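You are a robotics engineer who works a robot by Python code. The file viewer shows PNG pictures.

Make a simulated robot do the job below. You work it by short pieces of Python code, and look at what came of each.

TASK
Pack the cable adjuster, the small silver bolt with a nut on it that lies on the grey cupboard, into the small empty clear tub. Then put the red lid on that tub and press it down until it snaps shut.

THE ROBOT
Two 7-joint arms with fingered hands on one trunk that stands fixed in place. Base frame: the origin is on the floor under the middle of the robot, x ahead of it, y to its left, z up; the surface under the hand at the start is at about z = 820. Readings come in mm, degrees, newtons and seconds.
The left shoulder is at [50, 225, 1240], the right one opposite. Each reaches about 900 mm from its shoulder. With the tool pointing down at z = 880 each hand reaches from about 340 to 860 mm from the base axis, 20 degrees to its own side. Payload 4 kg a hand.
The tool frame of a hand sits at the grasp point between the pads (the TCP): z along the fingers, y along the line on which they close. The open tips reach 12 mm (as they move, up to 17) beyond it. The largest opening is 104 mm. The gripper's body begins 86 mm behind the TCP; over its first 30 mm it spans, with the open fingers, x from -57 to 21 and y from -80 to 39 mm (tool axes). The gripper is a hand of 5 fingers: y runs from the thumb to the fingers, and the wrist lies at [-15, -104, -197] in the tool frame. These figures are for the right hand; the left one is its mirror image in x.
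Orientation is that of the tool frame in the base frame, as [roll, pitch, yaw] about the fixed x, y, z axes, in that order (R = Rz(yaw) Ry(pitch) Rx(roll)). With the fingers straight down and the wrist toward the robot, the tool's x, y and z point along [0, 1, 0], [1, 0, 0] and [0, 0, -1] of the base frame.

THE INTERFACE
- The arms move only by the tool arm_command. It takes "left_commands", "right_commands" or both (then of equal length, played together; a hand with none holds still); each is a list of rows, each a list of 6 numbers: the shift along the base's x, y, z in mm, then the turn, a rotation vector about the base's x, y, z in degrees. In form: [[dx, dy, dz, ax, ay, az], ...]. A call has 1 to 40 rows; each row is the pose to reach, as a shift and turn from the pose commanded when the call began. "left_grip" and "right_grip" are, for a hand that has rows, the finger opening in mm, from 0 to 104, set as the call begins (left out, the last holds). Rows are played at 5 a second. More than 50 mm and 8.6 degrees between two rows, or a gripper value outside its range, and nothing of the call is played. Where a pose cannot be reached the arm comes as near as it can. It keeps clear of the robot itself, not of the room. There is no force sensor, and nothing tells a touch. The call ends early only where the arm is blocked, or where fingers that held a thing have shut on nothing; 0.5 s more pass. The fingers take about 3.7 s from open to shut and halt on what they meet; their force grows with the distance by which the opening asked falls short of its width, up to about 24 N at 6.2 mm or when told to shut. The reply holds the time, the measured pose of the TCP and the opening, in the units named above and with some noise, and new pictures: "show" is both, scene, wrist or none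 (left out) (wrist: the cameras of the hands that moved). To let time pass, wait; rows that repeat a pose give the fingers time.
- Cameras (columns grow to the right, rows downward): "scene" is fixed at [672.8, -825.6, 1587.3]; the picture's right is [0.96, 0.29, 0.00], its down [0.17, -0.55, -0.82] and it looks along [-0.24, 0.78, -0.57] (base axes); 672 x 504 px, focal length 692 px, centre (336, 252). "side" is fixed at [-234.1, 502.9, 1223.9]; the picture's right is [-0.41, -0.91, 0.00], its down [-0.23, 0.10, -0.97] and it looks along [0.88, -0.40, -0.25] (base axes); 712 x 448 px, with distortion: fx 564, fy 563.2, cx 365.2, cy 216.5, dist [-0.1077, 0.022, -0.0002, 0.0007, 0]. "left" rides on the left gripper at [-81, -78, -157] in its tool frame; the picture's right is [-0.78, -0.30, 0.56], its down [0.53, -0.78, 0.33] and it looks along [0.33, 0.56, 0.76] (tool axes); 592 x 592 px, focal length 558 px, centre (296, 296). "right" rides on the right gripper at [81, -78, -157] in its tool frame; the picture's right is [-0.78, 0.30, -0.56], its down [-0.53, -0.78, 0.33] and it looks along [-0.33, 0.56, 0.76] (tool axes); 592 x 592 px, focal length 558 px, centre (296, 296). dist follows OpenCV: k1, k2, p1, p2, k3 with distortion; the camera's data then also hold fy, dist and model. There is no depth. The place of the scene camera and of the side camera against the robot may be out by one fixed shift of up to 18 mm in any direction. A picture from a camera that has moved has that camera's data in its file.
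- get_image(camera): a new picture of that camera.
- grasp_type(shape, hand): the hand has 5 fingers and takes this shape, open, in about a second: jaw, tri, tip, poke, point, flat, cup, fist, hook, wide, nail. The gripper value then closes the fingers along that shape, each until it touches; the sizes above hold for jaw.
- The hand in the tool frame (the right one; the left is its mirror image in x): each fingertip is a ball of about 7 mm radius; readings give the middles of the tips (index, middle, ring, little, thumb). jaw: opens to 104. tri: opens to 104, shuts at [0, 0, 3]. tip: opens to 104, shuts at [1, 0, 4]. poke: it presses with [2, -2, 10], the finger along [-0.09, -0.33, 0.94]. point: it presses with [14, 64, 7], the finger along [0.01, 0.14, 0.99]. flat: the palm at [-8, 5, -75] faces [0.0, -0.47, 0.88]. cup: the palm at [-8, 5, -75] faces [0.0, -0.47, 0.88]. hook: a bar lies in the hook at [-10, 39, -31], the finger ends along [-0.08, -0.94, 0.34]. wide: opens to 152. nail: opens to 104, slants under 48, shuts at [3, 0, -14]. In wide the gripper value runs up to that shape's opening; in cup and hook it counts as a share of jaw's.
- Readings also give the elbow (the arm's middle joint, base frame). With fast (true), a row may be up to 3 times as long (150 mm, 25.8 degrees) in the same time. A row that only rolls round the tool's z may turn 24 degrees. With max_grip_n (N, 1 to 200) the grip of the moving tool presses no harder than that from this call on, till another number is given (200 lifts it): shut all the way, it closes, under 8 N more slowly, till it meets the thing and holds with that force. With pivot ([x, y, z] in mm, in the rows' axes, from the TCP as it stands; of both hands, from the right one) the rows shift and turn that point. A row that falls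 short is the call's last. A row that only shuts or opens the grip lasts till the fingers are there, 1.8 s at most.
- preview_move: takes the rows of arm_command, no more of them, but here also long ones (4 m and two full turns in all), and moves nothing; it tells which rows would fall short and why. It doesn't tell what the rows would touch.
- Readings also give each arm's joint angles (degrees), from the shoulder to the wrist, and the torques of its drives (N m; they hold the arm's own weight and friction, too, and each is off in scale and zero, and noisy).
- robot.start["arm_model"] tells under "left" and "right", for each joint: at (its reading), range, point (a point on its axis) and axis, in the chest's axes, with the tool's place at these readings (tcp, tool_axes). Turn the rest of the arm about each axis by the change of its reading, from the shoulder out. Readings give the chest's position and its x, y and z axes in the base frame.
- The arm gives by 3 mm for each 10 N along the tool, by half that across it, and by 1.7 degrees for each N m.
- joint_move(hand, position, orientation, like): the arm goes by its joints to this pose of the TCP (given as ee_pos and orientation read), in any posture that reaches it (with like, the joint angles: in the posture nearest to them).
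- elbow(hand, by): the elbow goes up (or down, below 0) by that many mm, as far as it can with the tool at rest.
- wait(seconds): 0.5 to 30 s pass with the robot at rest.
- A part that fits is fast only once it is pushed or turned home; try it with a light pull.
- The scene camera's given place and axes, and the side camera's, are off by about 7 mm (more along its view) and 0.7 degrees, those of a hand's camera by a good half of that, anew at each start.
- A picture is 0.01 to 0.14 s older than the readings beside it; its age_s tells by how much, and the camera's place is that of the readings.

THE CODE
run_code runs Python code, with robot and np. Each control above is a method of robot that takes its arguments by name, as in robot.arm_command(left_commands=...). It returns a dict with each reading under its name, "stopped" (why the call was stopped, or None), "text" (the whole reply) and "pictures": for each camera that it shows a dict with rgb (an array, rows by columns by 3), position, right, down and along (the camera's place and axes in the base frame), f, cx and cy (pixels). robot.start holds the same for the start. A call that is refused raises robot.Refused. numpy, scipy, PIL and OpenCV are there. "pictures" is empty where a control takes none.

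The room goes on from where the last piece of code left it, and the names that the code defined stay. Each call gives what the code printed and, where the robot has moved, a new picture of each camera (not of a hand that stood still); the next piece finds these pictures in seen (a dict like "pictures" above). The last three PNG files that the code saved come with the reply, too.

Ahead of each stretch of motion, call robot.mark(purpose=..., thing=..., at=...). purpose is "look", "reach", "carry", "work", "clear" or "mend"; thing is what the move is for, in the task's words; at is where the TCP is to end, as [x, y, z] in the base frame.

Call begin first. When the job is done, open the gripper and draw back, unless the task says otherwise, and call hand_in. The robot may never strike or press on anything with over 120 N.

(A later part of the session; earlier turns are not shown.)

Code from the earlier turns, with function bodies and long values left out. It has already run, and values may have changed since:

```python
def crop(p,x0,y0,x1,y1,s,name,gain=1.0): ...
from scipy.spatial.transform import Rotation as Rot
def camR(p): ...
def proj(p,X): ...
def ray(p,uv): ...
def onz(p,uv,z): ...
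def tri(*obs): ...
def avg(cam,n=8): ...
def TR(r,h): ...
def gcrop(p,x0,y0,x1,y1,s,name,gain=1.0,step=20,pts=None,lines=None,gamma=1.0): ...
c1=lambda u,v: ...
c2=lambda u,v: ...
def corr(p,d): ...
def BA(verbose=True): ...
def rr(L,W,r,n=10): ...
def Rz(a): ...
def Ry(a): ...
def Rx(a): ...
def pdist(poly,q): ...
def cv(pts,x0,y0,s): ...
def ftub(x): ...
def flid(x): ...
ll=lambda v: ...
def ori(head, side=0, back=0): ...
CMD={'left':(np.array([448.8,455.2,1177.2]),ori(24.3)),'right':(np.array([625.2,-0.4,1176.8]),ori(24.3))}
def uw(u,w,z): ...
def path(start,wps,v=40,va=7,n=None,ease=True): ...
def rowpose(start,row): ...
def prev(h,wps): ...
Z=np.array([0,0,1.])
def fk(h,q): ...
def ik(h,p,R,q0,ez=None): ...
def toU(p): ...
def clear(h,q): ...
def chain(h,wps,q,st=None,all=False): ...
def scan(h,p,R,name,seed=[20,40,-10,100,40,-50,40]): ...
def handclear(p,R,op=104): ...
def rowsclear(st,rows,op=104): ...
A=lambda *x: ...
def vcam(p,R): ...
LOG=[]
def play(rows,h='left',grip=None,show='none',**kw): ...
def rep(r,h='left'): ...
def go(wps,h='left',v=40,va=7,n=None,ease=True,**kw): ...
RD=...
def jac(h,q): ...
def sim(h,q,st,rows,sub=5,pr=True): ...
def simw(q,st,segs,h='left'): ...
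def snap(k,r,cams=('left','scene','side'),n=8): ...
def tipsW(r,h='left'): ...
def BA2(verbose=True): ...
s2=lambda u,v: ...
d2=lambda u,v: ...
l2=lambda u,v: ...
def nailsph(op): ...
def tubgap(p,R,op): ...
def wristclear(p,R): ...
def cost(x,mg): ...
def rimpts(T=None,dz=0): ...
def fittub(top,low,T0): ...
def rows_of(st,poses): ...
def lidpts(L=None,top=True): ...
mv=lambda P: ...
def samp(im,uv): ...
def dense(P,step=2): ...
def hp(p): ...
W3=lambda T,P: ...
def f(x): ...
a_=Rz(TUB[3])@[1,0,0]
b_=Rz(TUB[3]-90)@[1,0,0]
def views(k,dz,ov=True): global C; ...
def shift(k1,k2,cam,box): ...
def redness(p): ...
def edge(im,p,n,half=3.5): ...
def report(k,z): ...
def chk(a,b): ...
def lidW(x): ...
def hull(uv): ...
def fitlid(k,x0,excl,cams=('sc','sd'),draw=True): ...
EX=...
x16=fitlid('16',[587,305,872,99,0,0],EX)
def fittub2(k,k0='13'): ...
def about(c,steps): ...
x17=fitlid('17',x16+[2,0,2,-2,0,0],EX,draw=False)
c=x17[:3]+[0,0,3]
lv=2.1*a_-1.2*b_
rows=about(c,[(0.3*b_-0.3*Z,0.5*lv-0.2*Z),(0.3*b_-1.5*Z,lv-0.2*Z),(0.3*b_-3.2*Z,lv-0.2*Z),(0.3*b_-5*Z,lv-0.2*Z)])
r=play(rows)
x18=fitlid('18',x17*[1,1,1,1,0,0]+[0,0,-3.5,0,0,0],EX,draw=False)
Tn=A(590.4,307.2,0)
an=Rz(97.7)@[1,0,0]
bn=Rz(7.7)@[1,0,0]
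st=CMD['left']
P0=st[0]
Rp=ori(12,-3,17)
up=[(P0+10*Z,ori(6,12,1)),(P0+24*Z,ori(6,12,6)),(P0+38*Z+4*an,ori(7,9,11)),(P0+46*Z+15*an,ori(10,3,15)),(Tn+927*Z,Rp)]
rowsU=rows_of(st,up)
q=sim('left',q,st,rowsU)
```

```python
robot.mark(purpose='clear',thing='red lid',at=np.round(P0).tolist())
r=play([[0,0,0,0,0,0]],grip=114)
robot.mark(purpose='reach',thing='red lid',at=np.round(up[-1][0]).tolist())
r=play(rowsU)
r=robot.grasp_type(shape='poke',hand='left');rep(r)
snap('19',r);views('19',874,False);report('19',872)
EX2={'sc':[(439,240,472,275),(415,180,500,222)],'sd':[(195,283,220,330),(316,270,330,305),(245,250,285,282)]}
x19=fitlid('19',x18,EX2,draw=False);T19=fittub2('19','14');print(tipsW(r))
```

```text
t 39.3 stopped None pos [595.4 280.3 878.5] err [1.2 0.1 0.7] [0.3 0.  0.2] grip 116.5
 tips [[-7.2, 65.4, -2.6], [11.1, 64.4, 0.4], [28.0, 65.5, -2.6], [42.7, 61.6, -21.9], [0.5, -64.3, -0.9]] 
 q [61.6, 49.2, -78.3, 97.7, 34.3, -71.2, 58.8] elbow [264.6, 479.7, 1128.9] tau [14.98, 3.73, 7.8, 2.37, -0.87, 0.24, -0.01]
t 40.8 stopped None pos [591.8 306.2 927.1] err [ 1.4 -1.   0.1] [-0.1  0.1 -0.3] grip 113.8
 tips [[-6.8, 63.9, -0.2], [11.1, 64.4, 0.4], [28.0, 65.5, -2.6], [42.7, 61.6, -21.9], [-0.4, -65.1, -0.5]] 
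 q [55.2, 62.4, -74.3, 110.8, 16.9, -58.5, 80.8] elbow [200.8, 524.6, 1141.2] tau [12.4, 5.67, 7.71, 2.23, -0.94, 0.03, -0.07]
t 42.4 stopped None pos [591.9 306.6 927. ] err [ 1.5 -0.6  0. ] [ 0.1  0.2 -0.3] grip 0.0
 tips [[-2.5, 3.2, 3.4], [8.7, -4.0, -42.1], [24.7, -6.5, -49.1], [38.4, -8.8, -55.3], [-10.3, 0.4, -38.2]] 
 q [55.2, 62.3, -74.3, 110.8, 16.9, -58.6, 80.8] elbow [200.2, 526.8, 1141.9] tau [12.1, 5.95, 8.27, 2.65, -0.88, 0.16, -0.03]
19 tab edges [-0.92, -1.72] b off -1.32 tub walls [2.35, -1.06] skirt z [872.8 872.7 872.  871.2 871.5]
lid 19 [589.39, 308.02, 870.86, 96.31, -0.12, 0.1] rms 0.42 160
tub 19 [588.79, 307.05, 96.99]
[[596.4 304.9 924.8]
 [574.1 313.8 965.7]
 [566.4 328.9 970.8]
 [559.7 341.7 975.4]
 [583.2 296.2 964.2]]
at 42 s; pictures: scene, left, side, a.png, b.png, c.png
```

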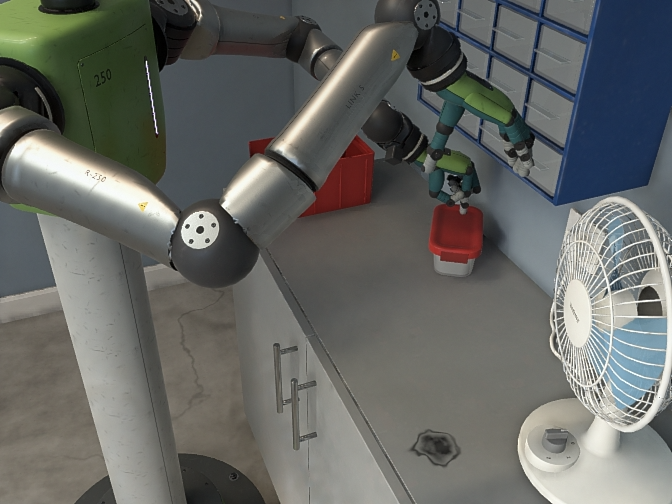

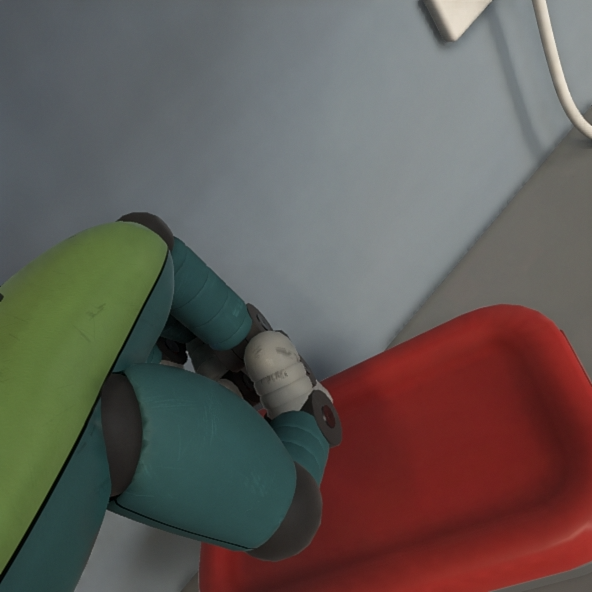

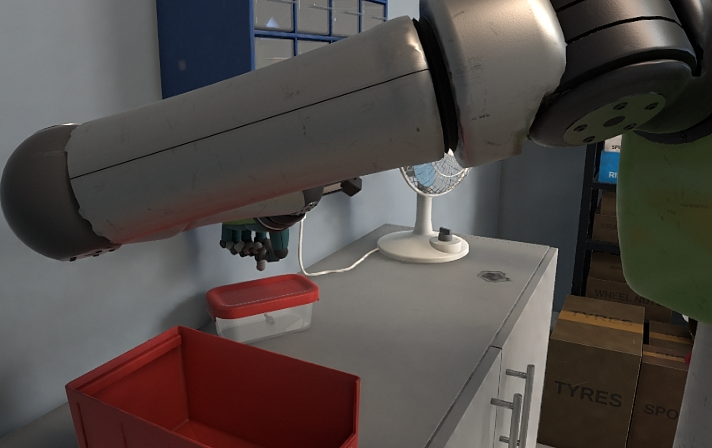

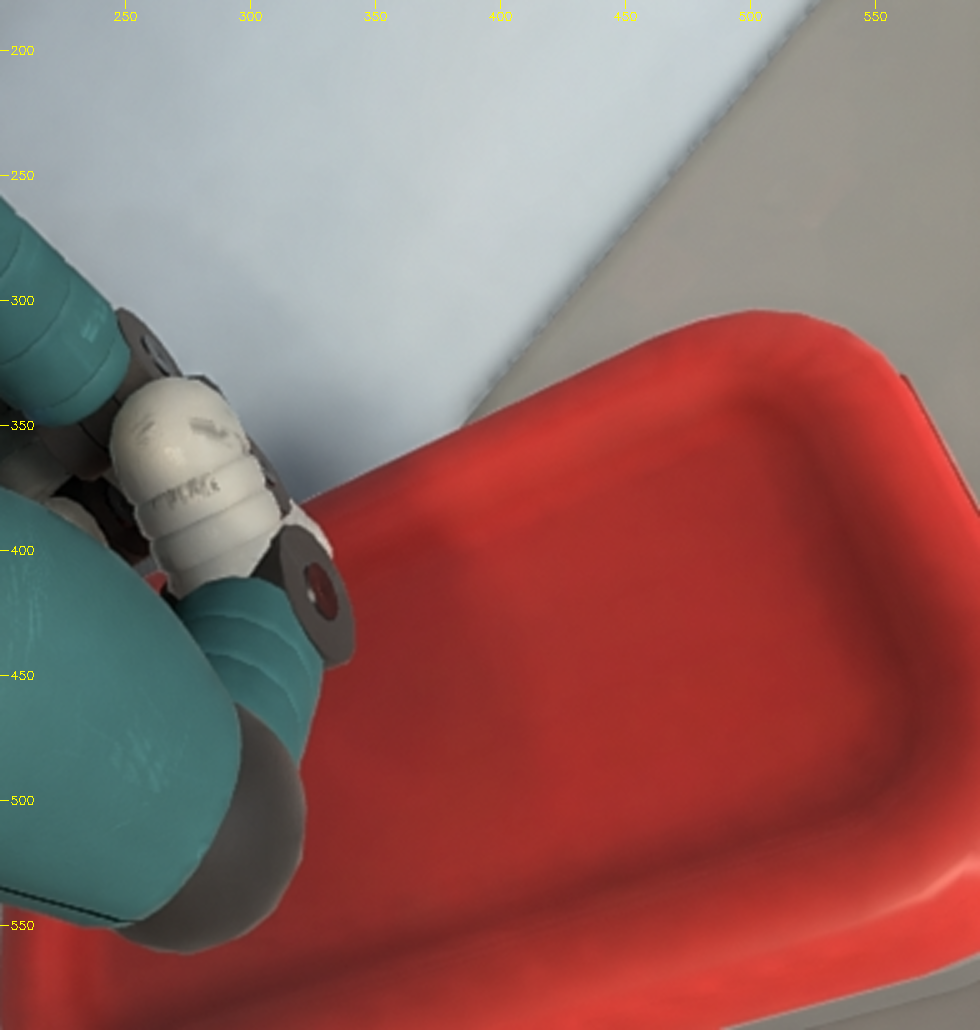

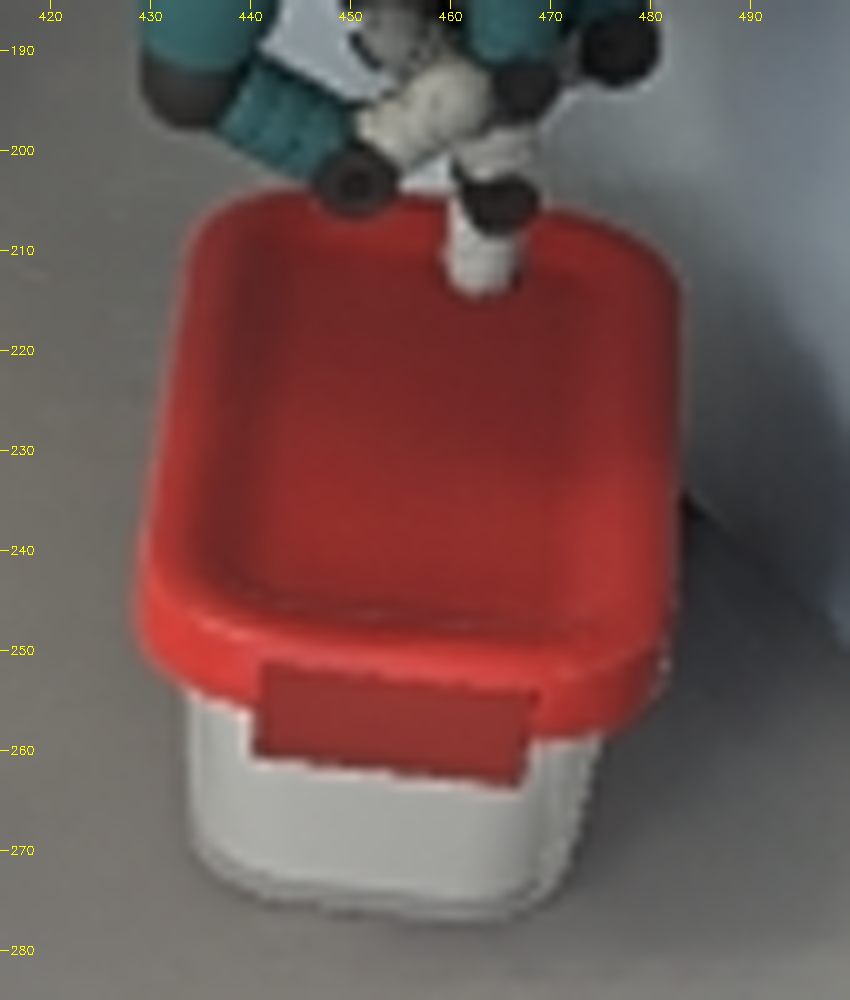

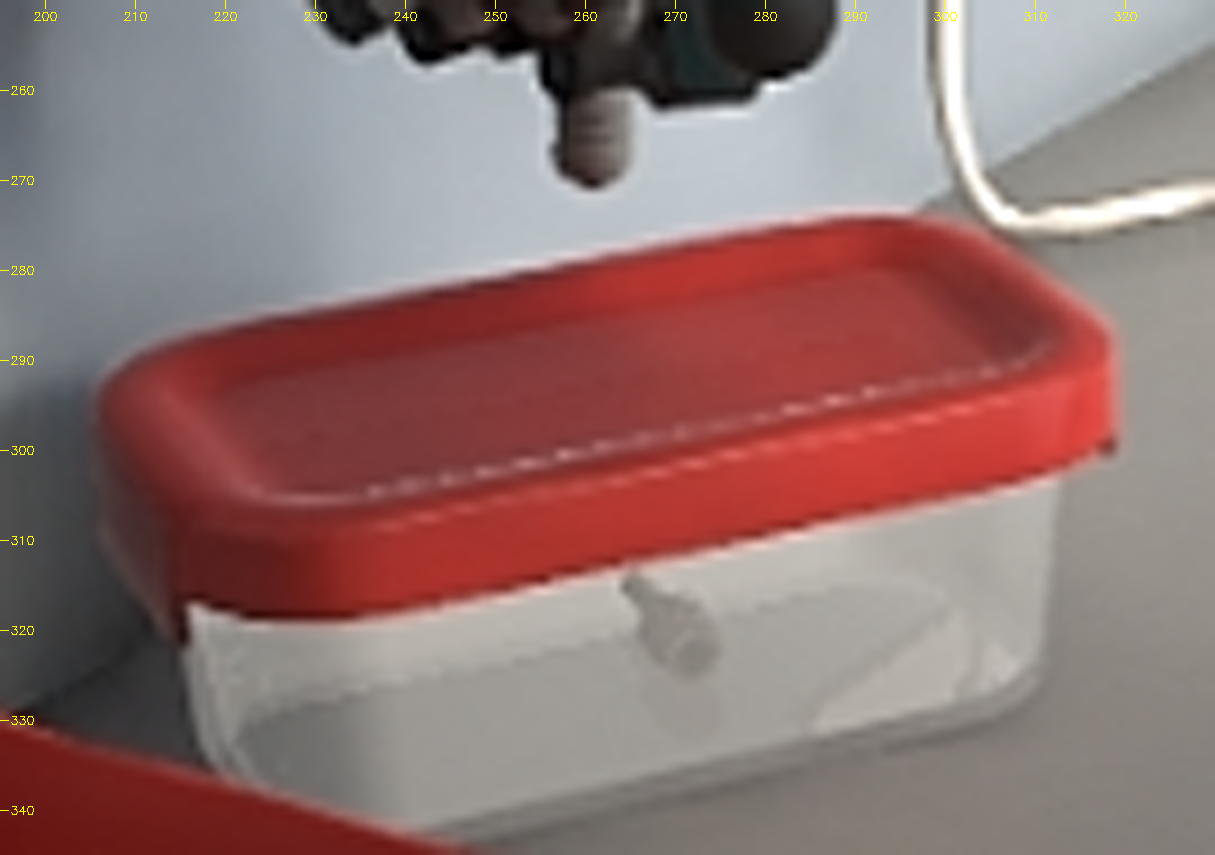

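```python
tau0=np.mean([RD['19']['left_joint torques'],LOG[-1][1]['left_joint torques']],0)
def force(r):
    J,_,_=jac('left',np.array(r['left_joint angles']));Jp=J[:3]*180/np.pi/1000
    w=np.array([1,1,1.5,1.5,5,5,5.]);return np.linalg.lstsq(Jp.T*w[:,None],(np.array(r['left_joint torques'])-tau0)*w,rcond=None)[0]
dx,dy=-6.3,2.2
rows=np.array([[dx*f,dy*f,-z,0,0,0] for f,z in[(0.3,5),(0.8,15),(1,24),(1,30),(1,34),(1,37),(1,40),(1,43)]])
robot.mark(purpose='work',thing='red lid',at=[585,309,884])
r=play(rows);print('F',force(r),tipsW(r)[0]);snap('20',r);views('20',874,False);report('20',870)
EX3={'sc':[(437,240,472,275),(415,180,500,228)],'sd':[(195,283,220,330),(316,270,330,305),(228,250,292,285)]}
x20=fitlid('20',x19,EX3,draw=False)
```

```text
t 44.5 stopped None pos [586.1 309.5 893.6] err [2.  0.1 9.6] [-0.1 -0.7  0.2] grip 0.0
 tips [[-2.2, 2.2, 2.7], [9.5, -3.7, -46.3], [24.8, -6.7, -55.9], [36.6, -8.6, -62.2], [-6.2, -2.6, -41.1]] 
 q [50.5, 61.5, -74.4, 109.0, 10.6, -56.4, 85.0] elbow [197.9, 520.2, 1126.8] tau [4.75, 5.32, 1.88, 1.47, 0.65, -0.04, -0.15]
F [ -0.7  -1.1 -12.5] [589.4 307.9 891.8]
20 tab edges [-0.89, -1.5] b off -1.20 tub walls [2.33, -0.99] skirt z [872.8 872.7 871.9 871.1 871.3]
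lid 20 [589.26, 307.67, 870.88, 96.86, -0.3, 0.14] rms 0.47 135
at 45 s; pictures: scene, left, side, a.png, b.png, c.png
```

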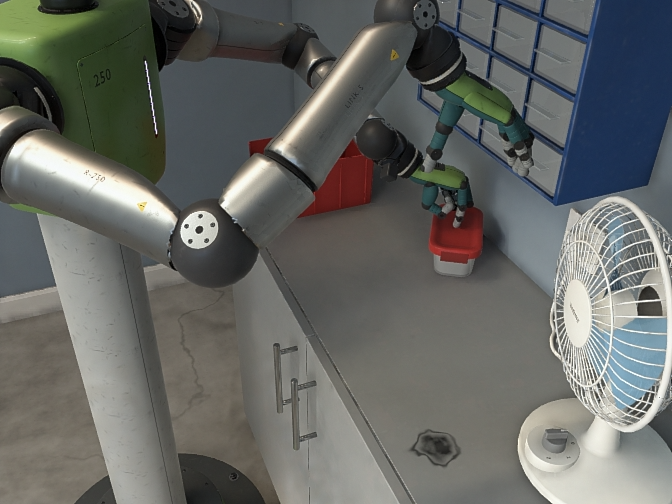

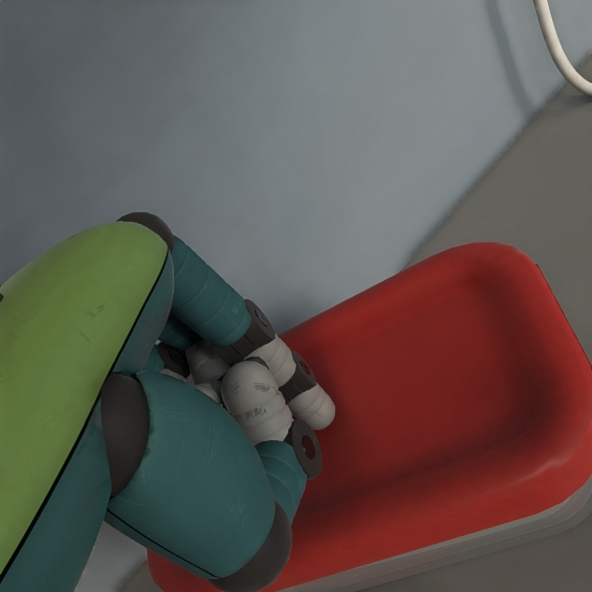

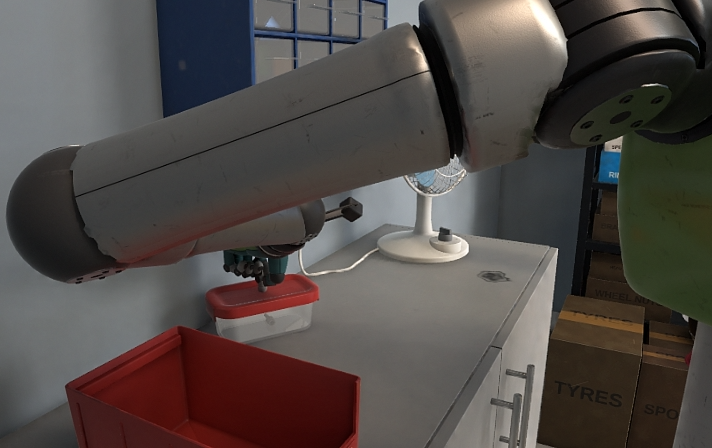

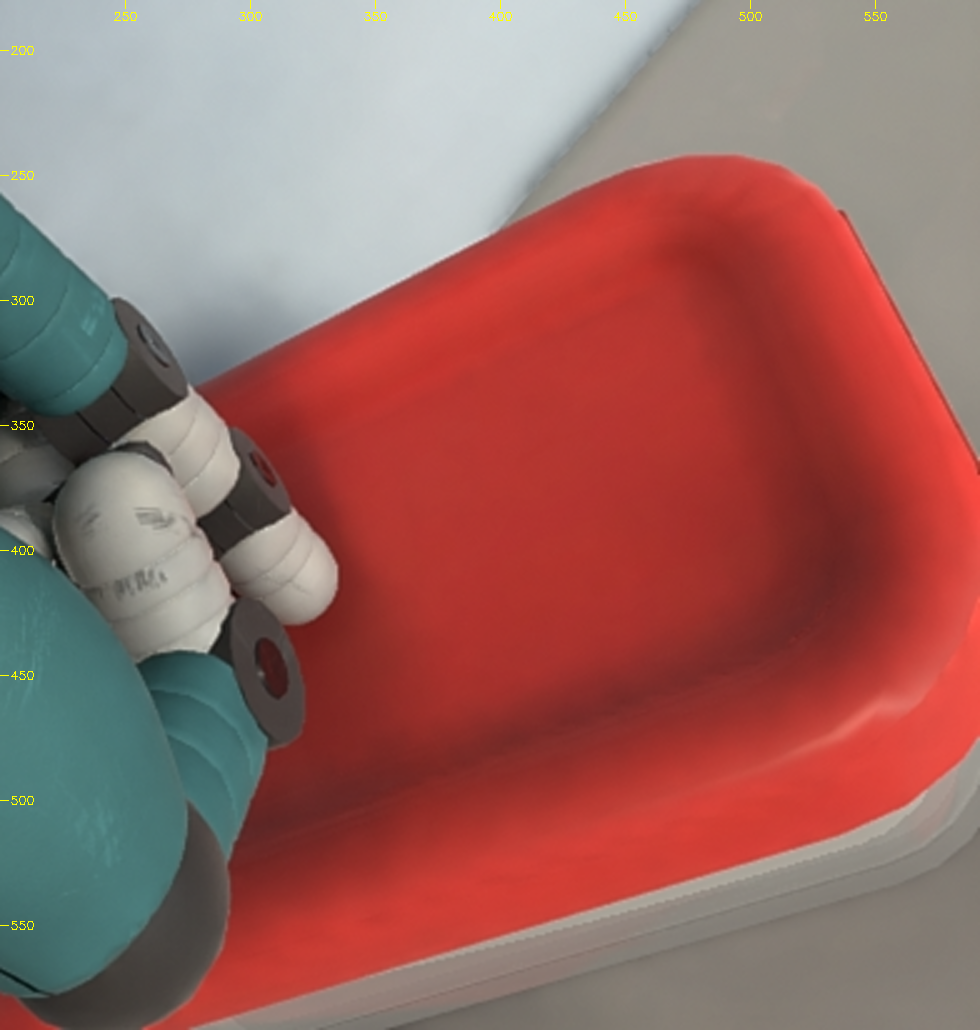

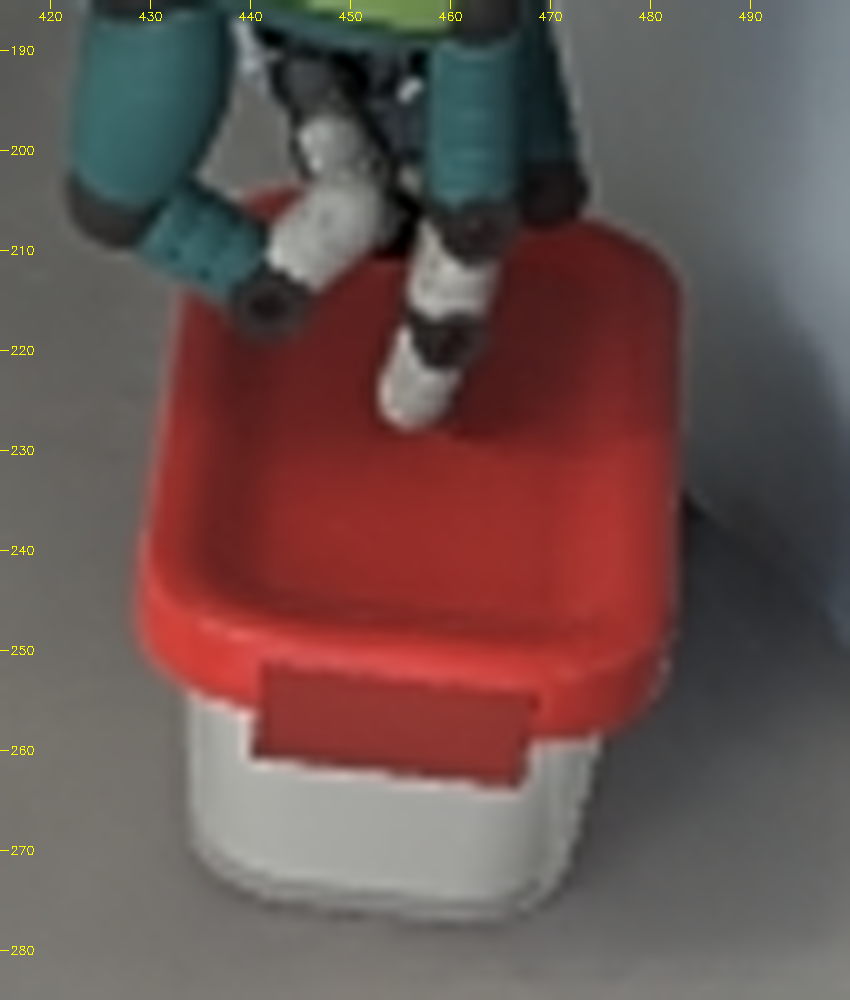

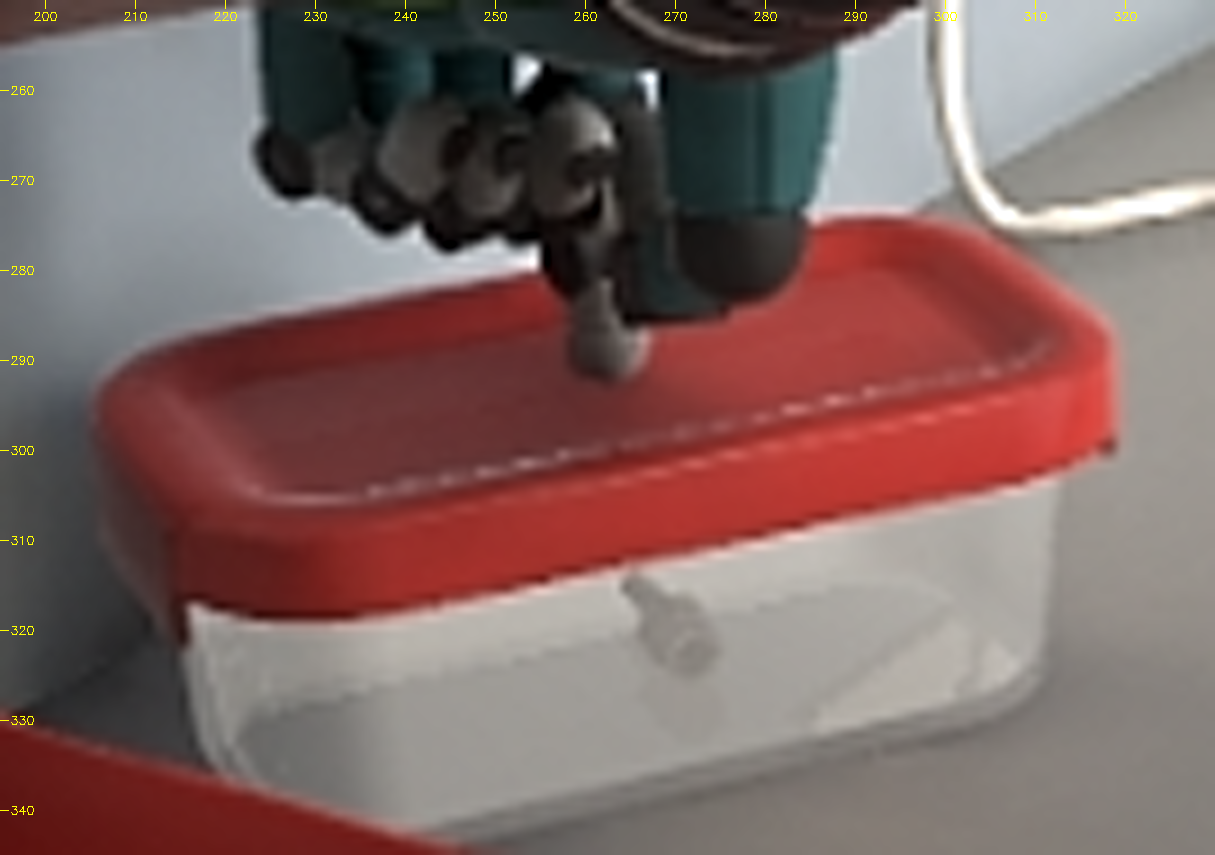

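```python
r=play([[0,0,-z,0,0,0] for z in(3,6,9,11)]);print('F',force(r),tipsW(r)[0]);snap('21',r);views('21',874,False);report('21',870)
x21=fitlid('21',x20,EX3,draw=False)
```

```text
t 45.8 stopped None pos [587.3 309.8 892.2] err [ 3.2  0.4 19.2] [-0.1 -1.5  0.3] grip 0.0
 tips [[-3.2, -2.2, 2.0], [9.5, -3.7, -46.3], [24.8, -6.7, -55.9], [36.6, -8.6, -62.2], [-5.9, -3.8, -41.2]] 
 q [49.8, 61.4, -74.1, 108.7, 9.3, -56.0, 85.7] elbow [197.0, 523.4, 1125.9] tau [-2.03, 2.77, -4.79, -0.84, 2.46, -0.31, -0.4]
F [  1.8  -2.2 -28.6] [586.6 306.2 889.8]
21 tab edges [-0.62, -1.5] b off -1.06 tub walls [2.51, -0.9] skirt z [872.9 872.7 872.1 871.1 871.4]
lid 21 [589.68, 307.7, 870.73, 96.59, -0.2, 0.15] rms 0.45 134
at 46 s; pictures: scene, side, a.png, b.png, c.png
```

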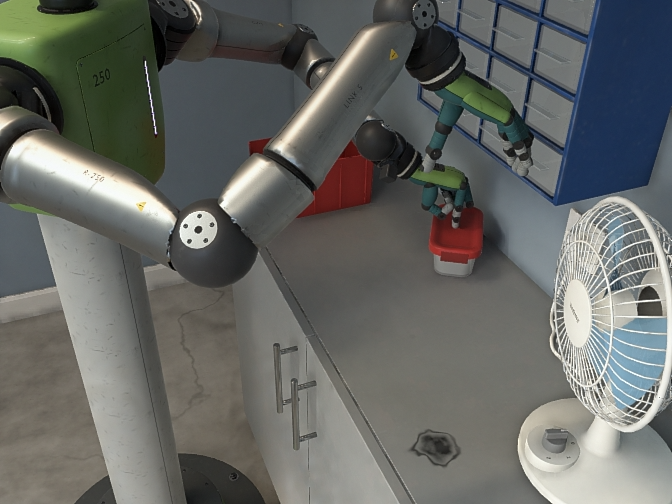

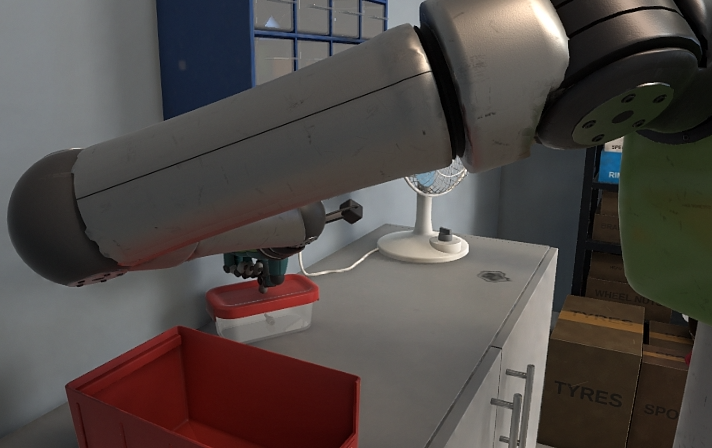

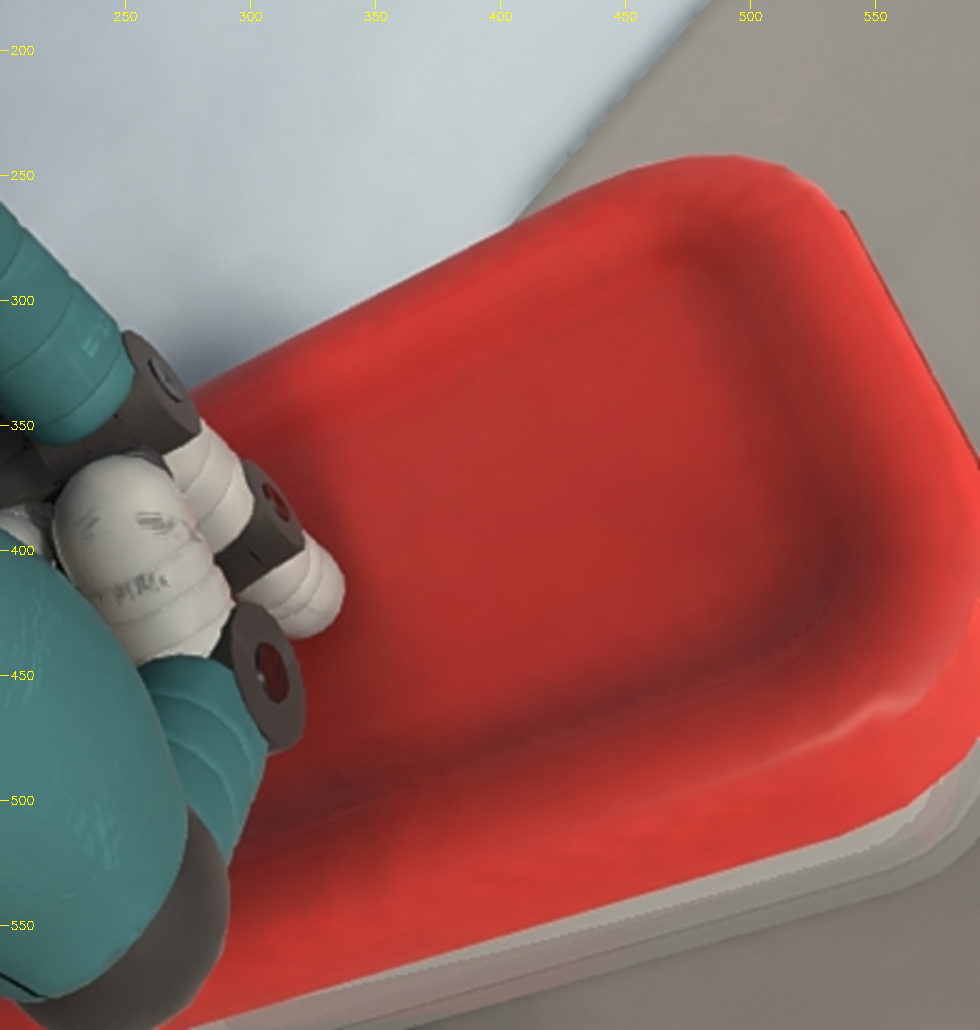

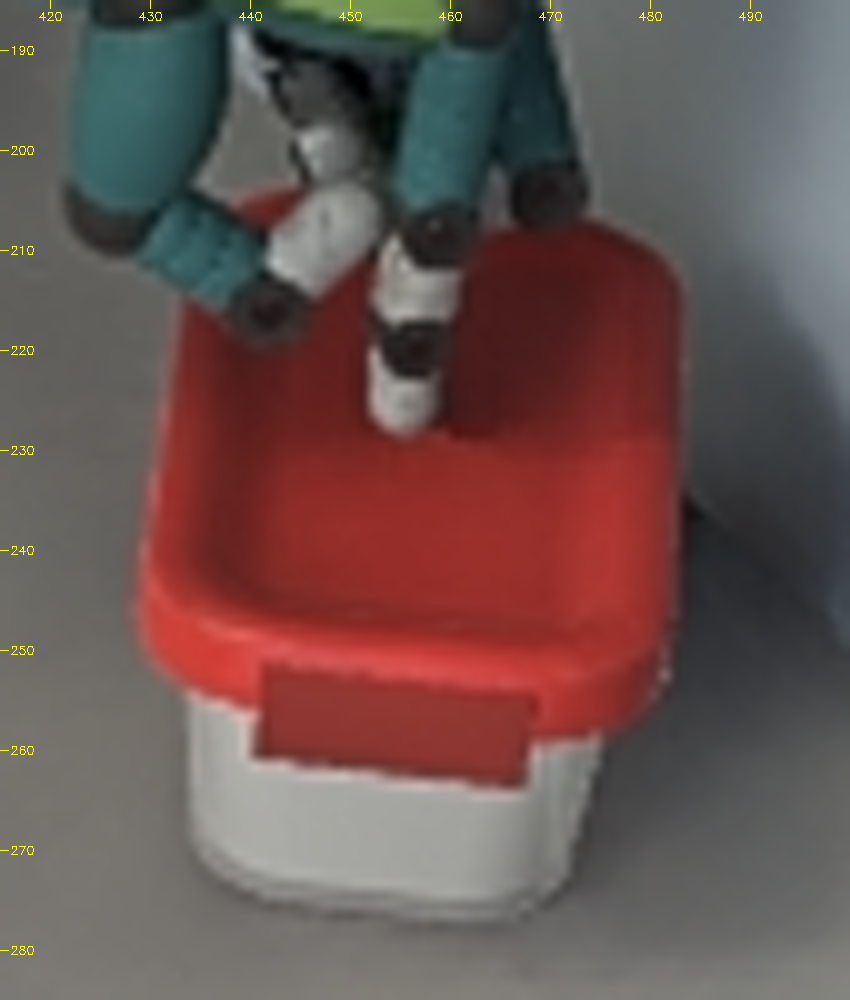

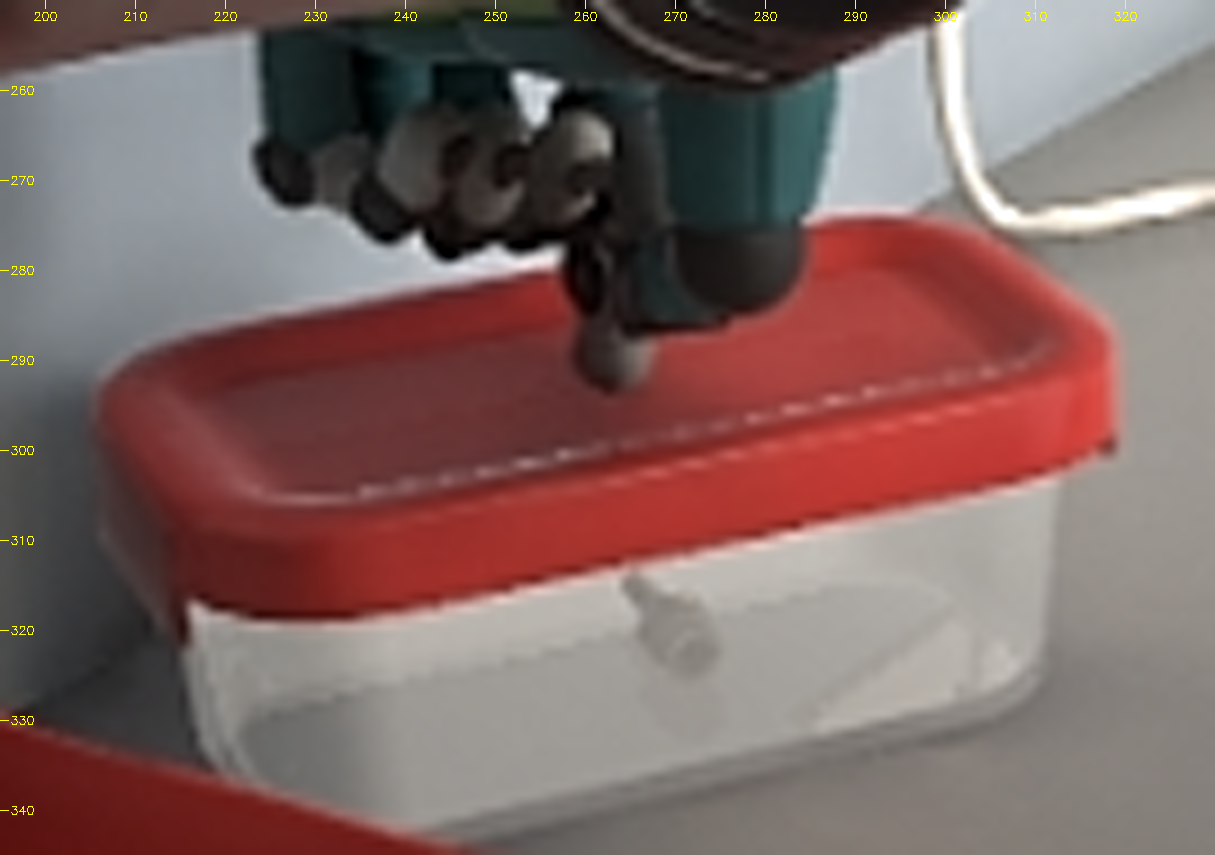

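```python
r=play([[-0.1*z,0,-z,0,0,0] for z in(3,6,9,11)]);print('F',force(r),tipsW(r)[0]);snap('22',r);views('22',874,False);report('22',870)
x22=fitlid('22',x21,EX3,draw=False)
```

```text
t 47.1 stopped None pos [587.6 310.2 891.7] err [ 4.6  0.8 29.7] [-0.2 -2.4  0.1] grip 0.0
 tips [[-3.1, -0.9, 1.3], [9.5, -3.7, -46.3], [24.8, -6.7, -55.9], [36.6, -8.6, -62.2], [-5.9, -3.8, -41.2]] 
 q [49.2, 61.3, -73.6, 108.5, 7.9, -55.5, 86.5] elbow [191.6, 523.5, 1122.6] tau [-10.84, 0.46, -12.51, -3.55, 4.96, -0.32, -0.62]
F [  4.5  -4.3 -48. ] [587.9 307.  890.4]
22 tab edges [0.11, -1.39] b off -0.64 tub walls [2.69, -0.76] skirt z [872.9 872.8 872.1 871.1 871.5]
lid 22 [589.84, 307.47, 870.73, 96.76, -0.27, 0.2] rms 0.46 134
at 47 s; pictures: scene, side, a.png, b.png, c.png
```

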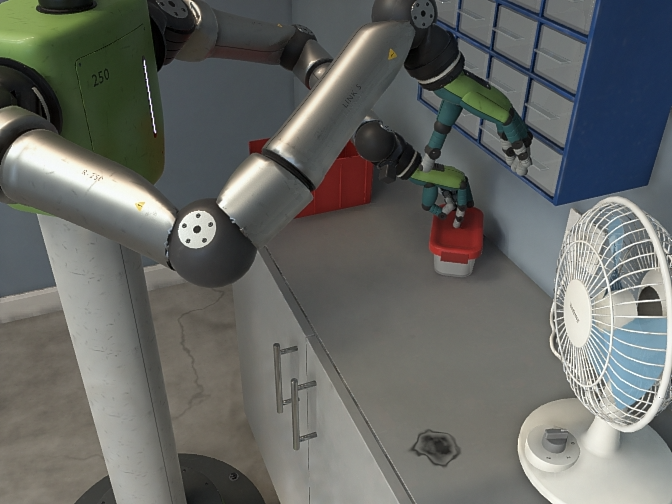

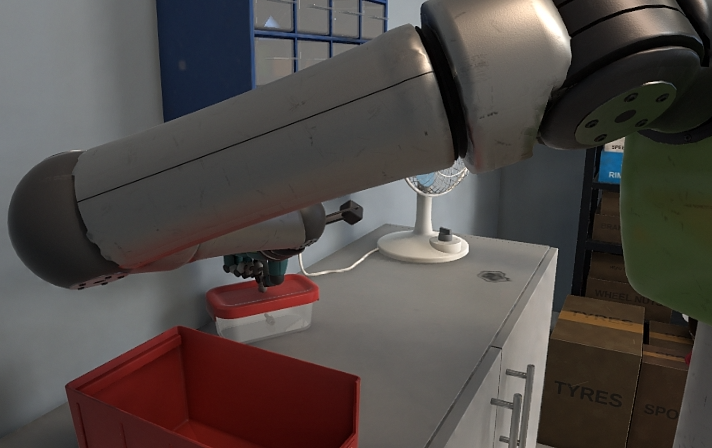

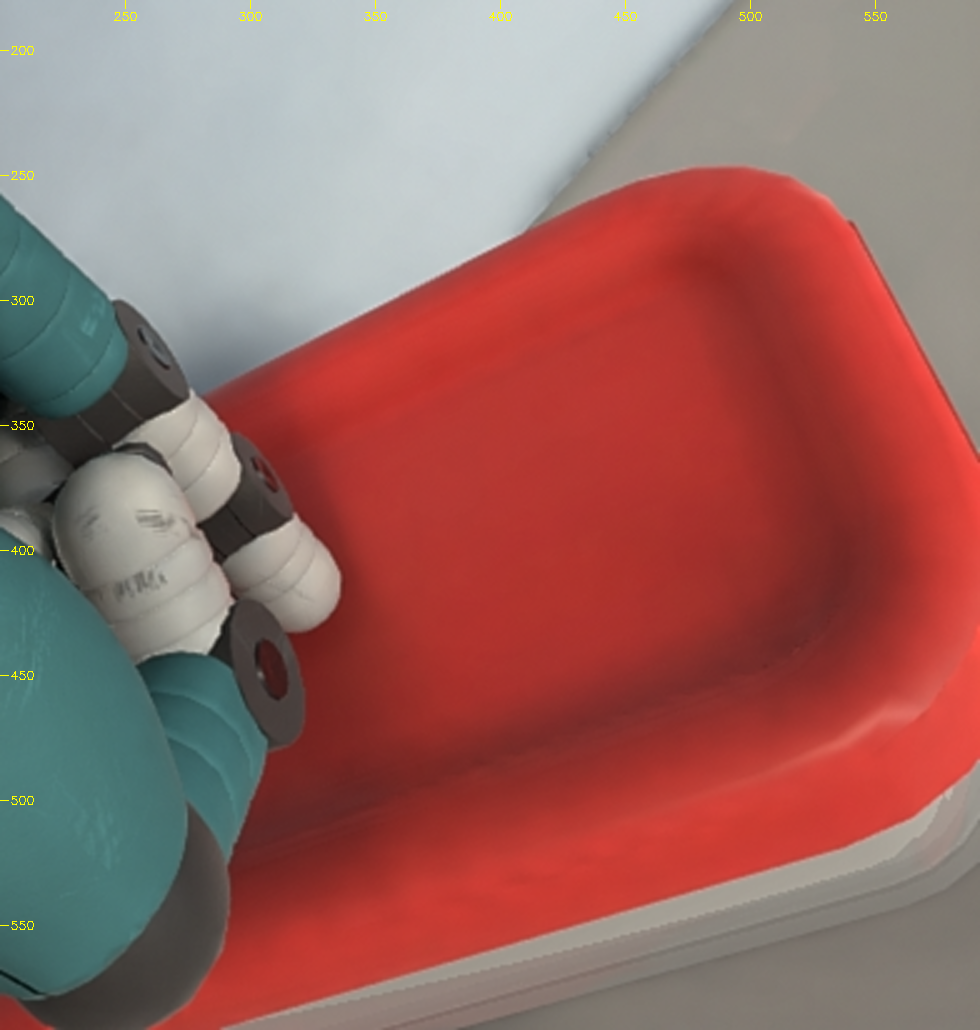

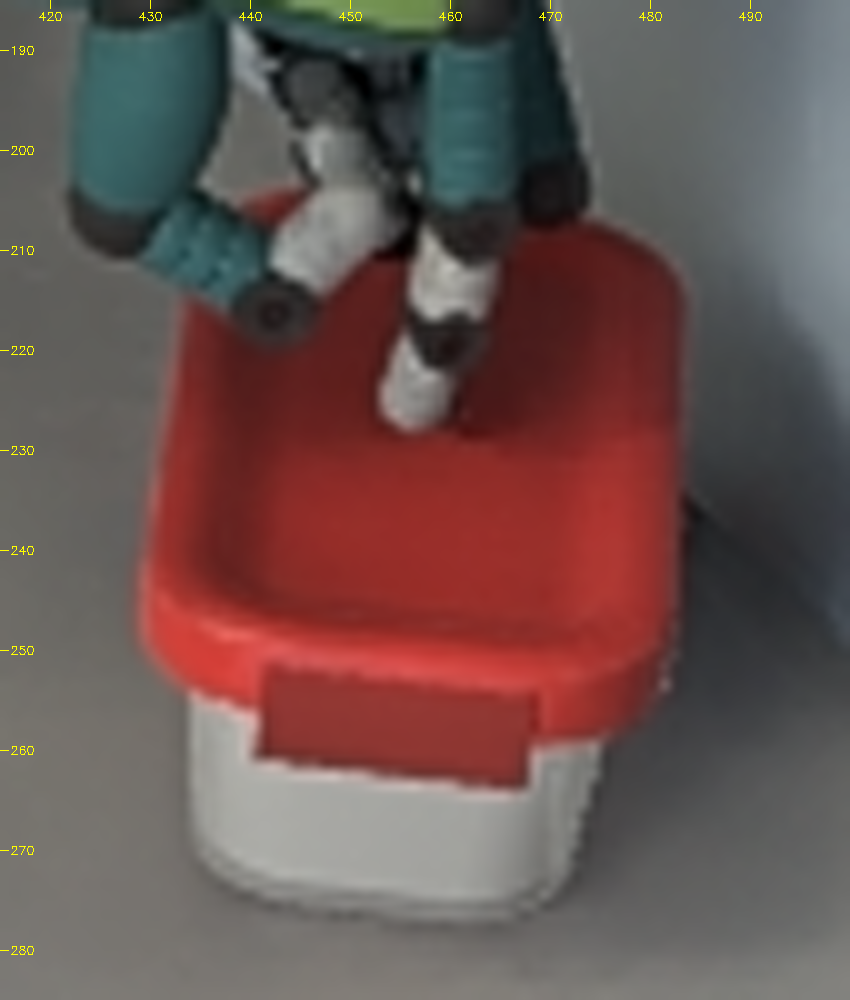

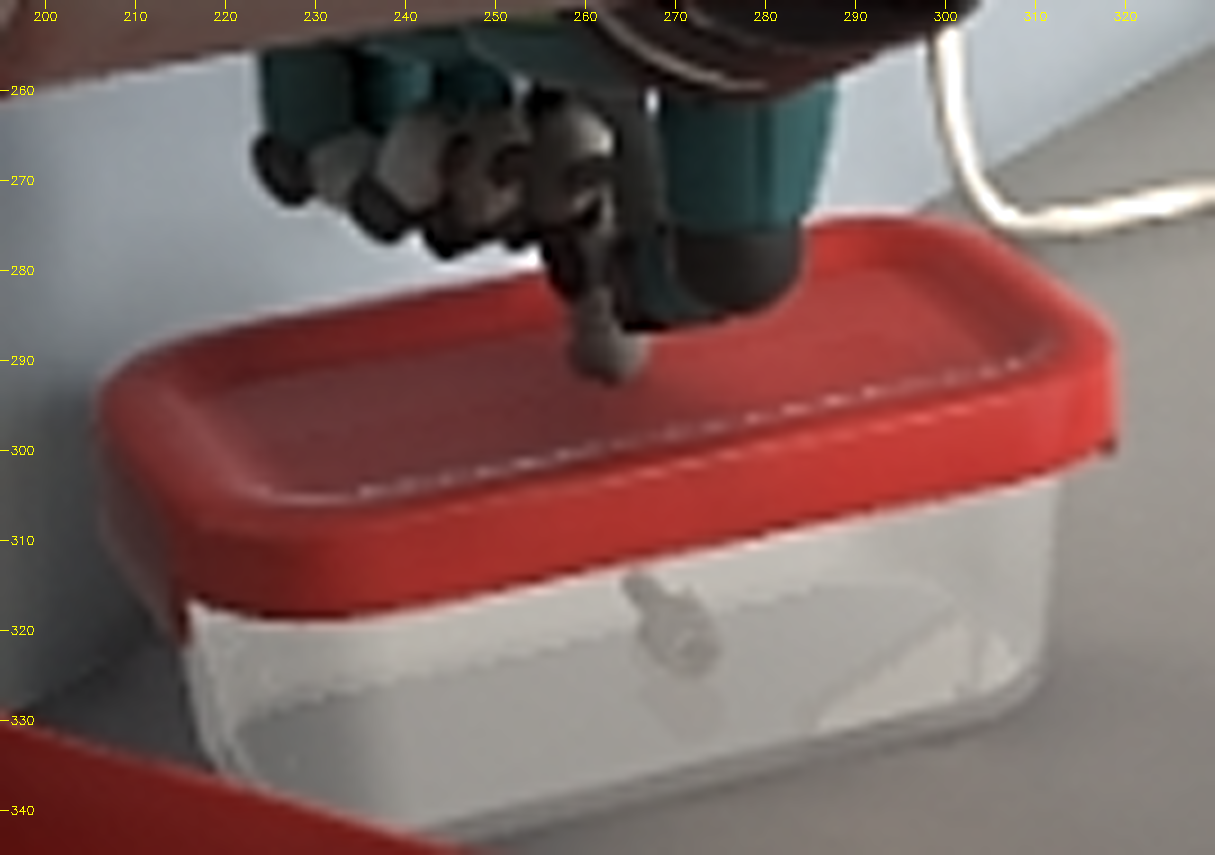

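```python
r=play([[-0.15*z,0,-z,0,0,0] for z in(2.5,5,7)]);print('F',force(r),tipsW(r)[0],r['chest position']);snap('23',r);views('23',874,False);report('23',870)
x23=fitlid('23',x22,EX3,draw=False)
for k in('20','21','22','23'):
    print(k,'lid sc',shift('19',k,'sc',(424,236,488,266)),'tub sc',shift('19',k,'sc',(428,266,480,282)),'lid sd',shift('19',k,'sd',(200,282,226,324)),shift('19',k,'sd',(296,268,325,305)),'tub sd',shift('19',k,'sd',(255,314,320,340)))
```

```text
t 48.3 stopped stopped in row 3 (left hand): the arm was blocked; the commanded pose is now the measured one pos [588.9 309.6 893.6] err [ 6.9  0.2 38.6] [-0.4 -3.3  0.1] grip 0.0
 tips [[-0.4, 8.1, 4.7], [9.5, -3.7, -46.3], [24.8, -6.7, -55.9], [36.6, -8.6, -62.2], [-5.9, -3.8, -41.2]] 
 q [48.1, 61.4, -72.7, 108.7, 6.5, -55.2, 87.1] elbow [192.6, 523.8, 1118.4] tau [9.59, 5.97, 5.35, 1.89, -0.22, -0.14, -0.17]
t: 48.3
left_ee_pos: [588.9, 309.6, 893.6]
left_orientation: [159.9, 4.1, 101.9]
left_gripper_width: 0.0
left_shape: poke
left_fingertips: [[-0.4, 8.1, 4.7], [9.5, -3.7, -46.3], [24.8, -6.7, -55.9], [36.6, -8.6, -62.2], [-5.9, -3.8, -41.2]]
left_joint angles: [48.1, 61.4, -72.7, 108.7, 6.5, -55.2, 87.1]
left_joint torques: [9.59, 5.97, 5.35, 1.89, -0.22, -0.14, -0.17]
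left_elbow: [192.6, 523.8, 1118.4]
right_ee_pos: [625.2, -0.5, 1177.8]
right_orientation: [180.0, -0.1, 114.2]
right_gripper_width: 103.8
right_shape: jaw
right_fingertips: [[5.4, 58.4, 2.5], [-11.0, 59.8, 3.9], [-27.8, 59.5, 0.4], [-43.4, 56.2, -18.5], [0.4, -59.5, 1.2]]
right_joint angles: [79.1, 12.7, -49.5, 84.1, 50.8, -94.5, 29.8]
right_joint torques: [18.66, -1.1, 7.11, 3.18, -0.4, 0.9, -0.24]
right_elbow: [391.0, -290.0, 1184.7]
left joints allow a turn about the tool's z of: [50.0, -120.0]
chest position: [-0.8, -0.4, 1240.6]
chest axes: [[1.0, -0.0005, 0.0007], [0.0005, 1.0, 0.0003], [-0.0007, -0.0003, 1.0]]
stopped in row 3 (left hand): the arm was blocked; the commanded pose is now the measured one
F [-1.5  0.2 -4.5] [598. 311. 892.] [-0.8, -0.4, 1240.6]
23 tab edges [2.33, 0.5] b off 1.41 tub walls [3.25, 1.74] skirt z [874.  874.  872.7 872.4 872.5]
lid 23 [591.87, 307.79, 871.04, 96.6, -0.18, 0.04] rms 0.47 136
20 lid sc (1.0, [-0.04, 0.02]) tub sc (1.0, [0.08, 0.03]) lid sd (1.0, [-0.03, 0.06]) (1.0, [-0.01, 0.02]) tub sd (1.0, [0.07, 0.04])
21 lid sc (1.0, [0.1, 0.08]) tub sc (0.99, [0.2, 0.1]) lid sd (1.0, [-0.01, 0.02]) (1.0, [0.02, 0.01]) tub sd (1.0, [0.08, -0.02])
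22 lid sc (0.99, [0.27, 0.18]) tub sc (0.96, [0.45, 0.18]) lid sd (1.0, [0.05, -0.05]) (1.0, [0.03, -0.02]) tub sd (0.99, [0.18, -0.06])
23 lid sc (0.99, [1.41, 0.18]) tub sc (0.97, [1.57, 0.22]) lid sd (0.97, [-0.37, -0.66]) (0.98, [-0.39, -0.21]) tub sd (0.97, [-0.26, -0.66])
at 48 s; pictures: scene, side, a.png, b.png, c.png
```

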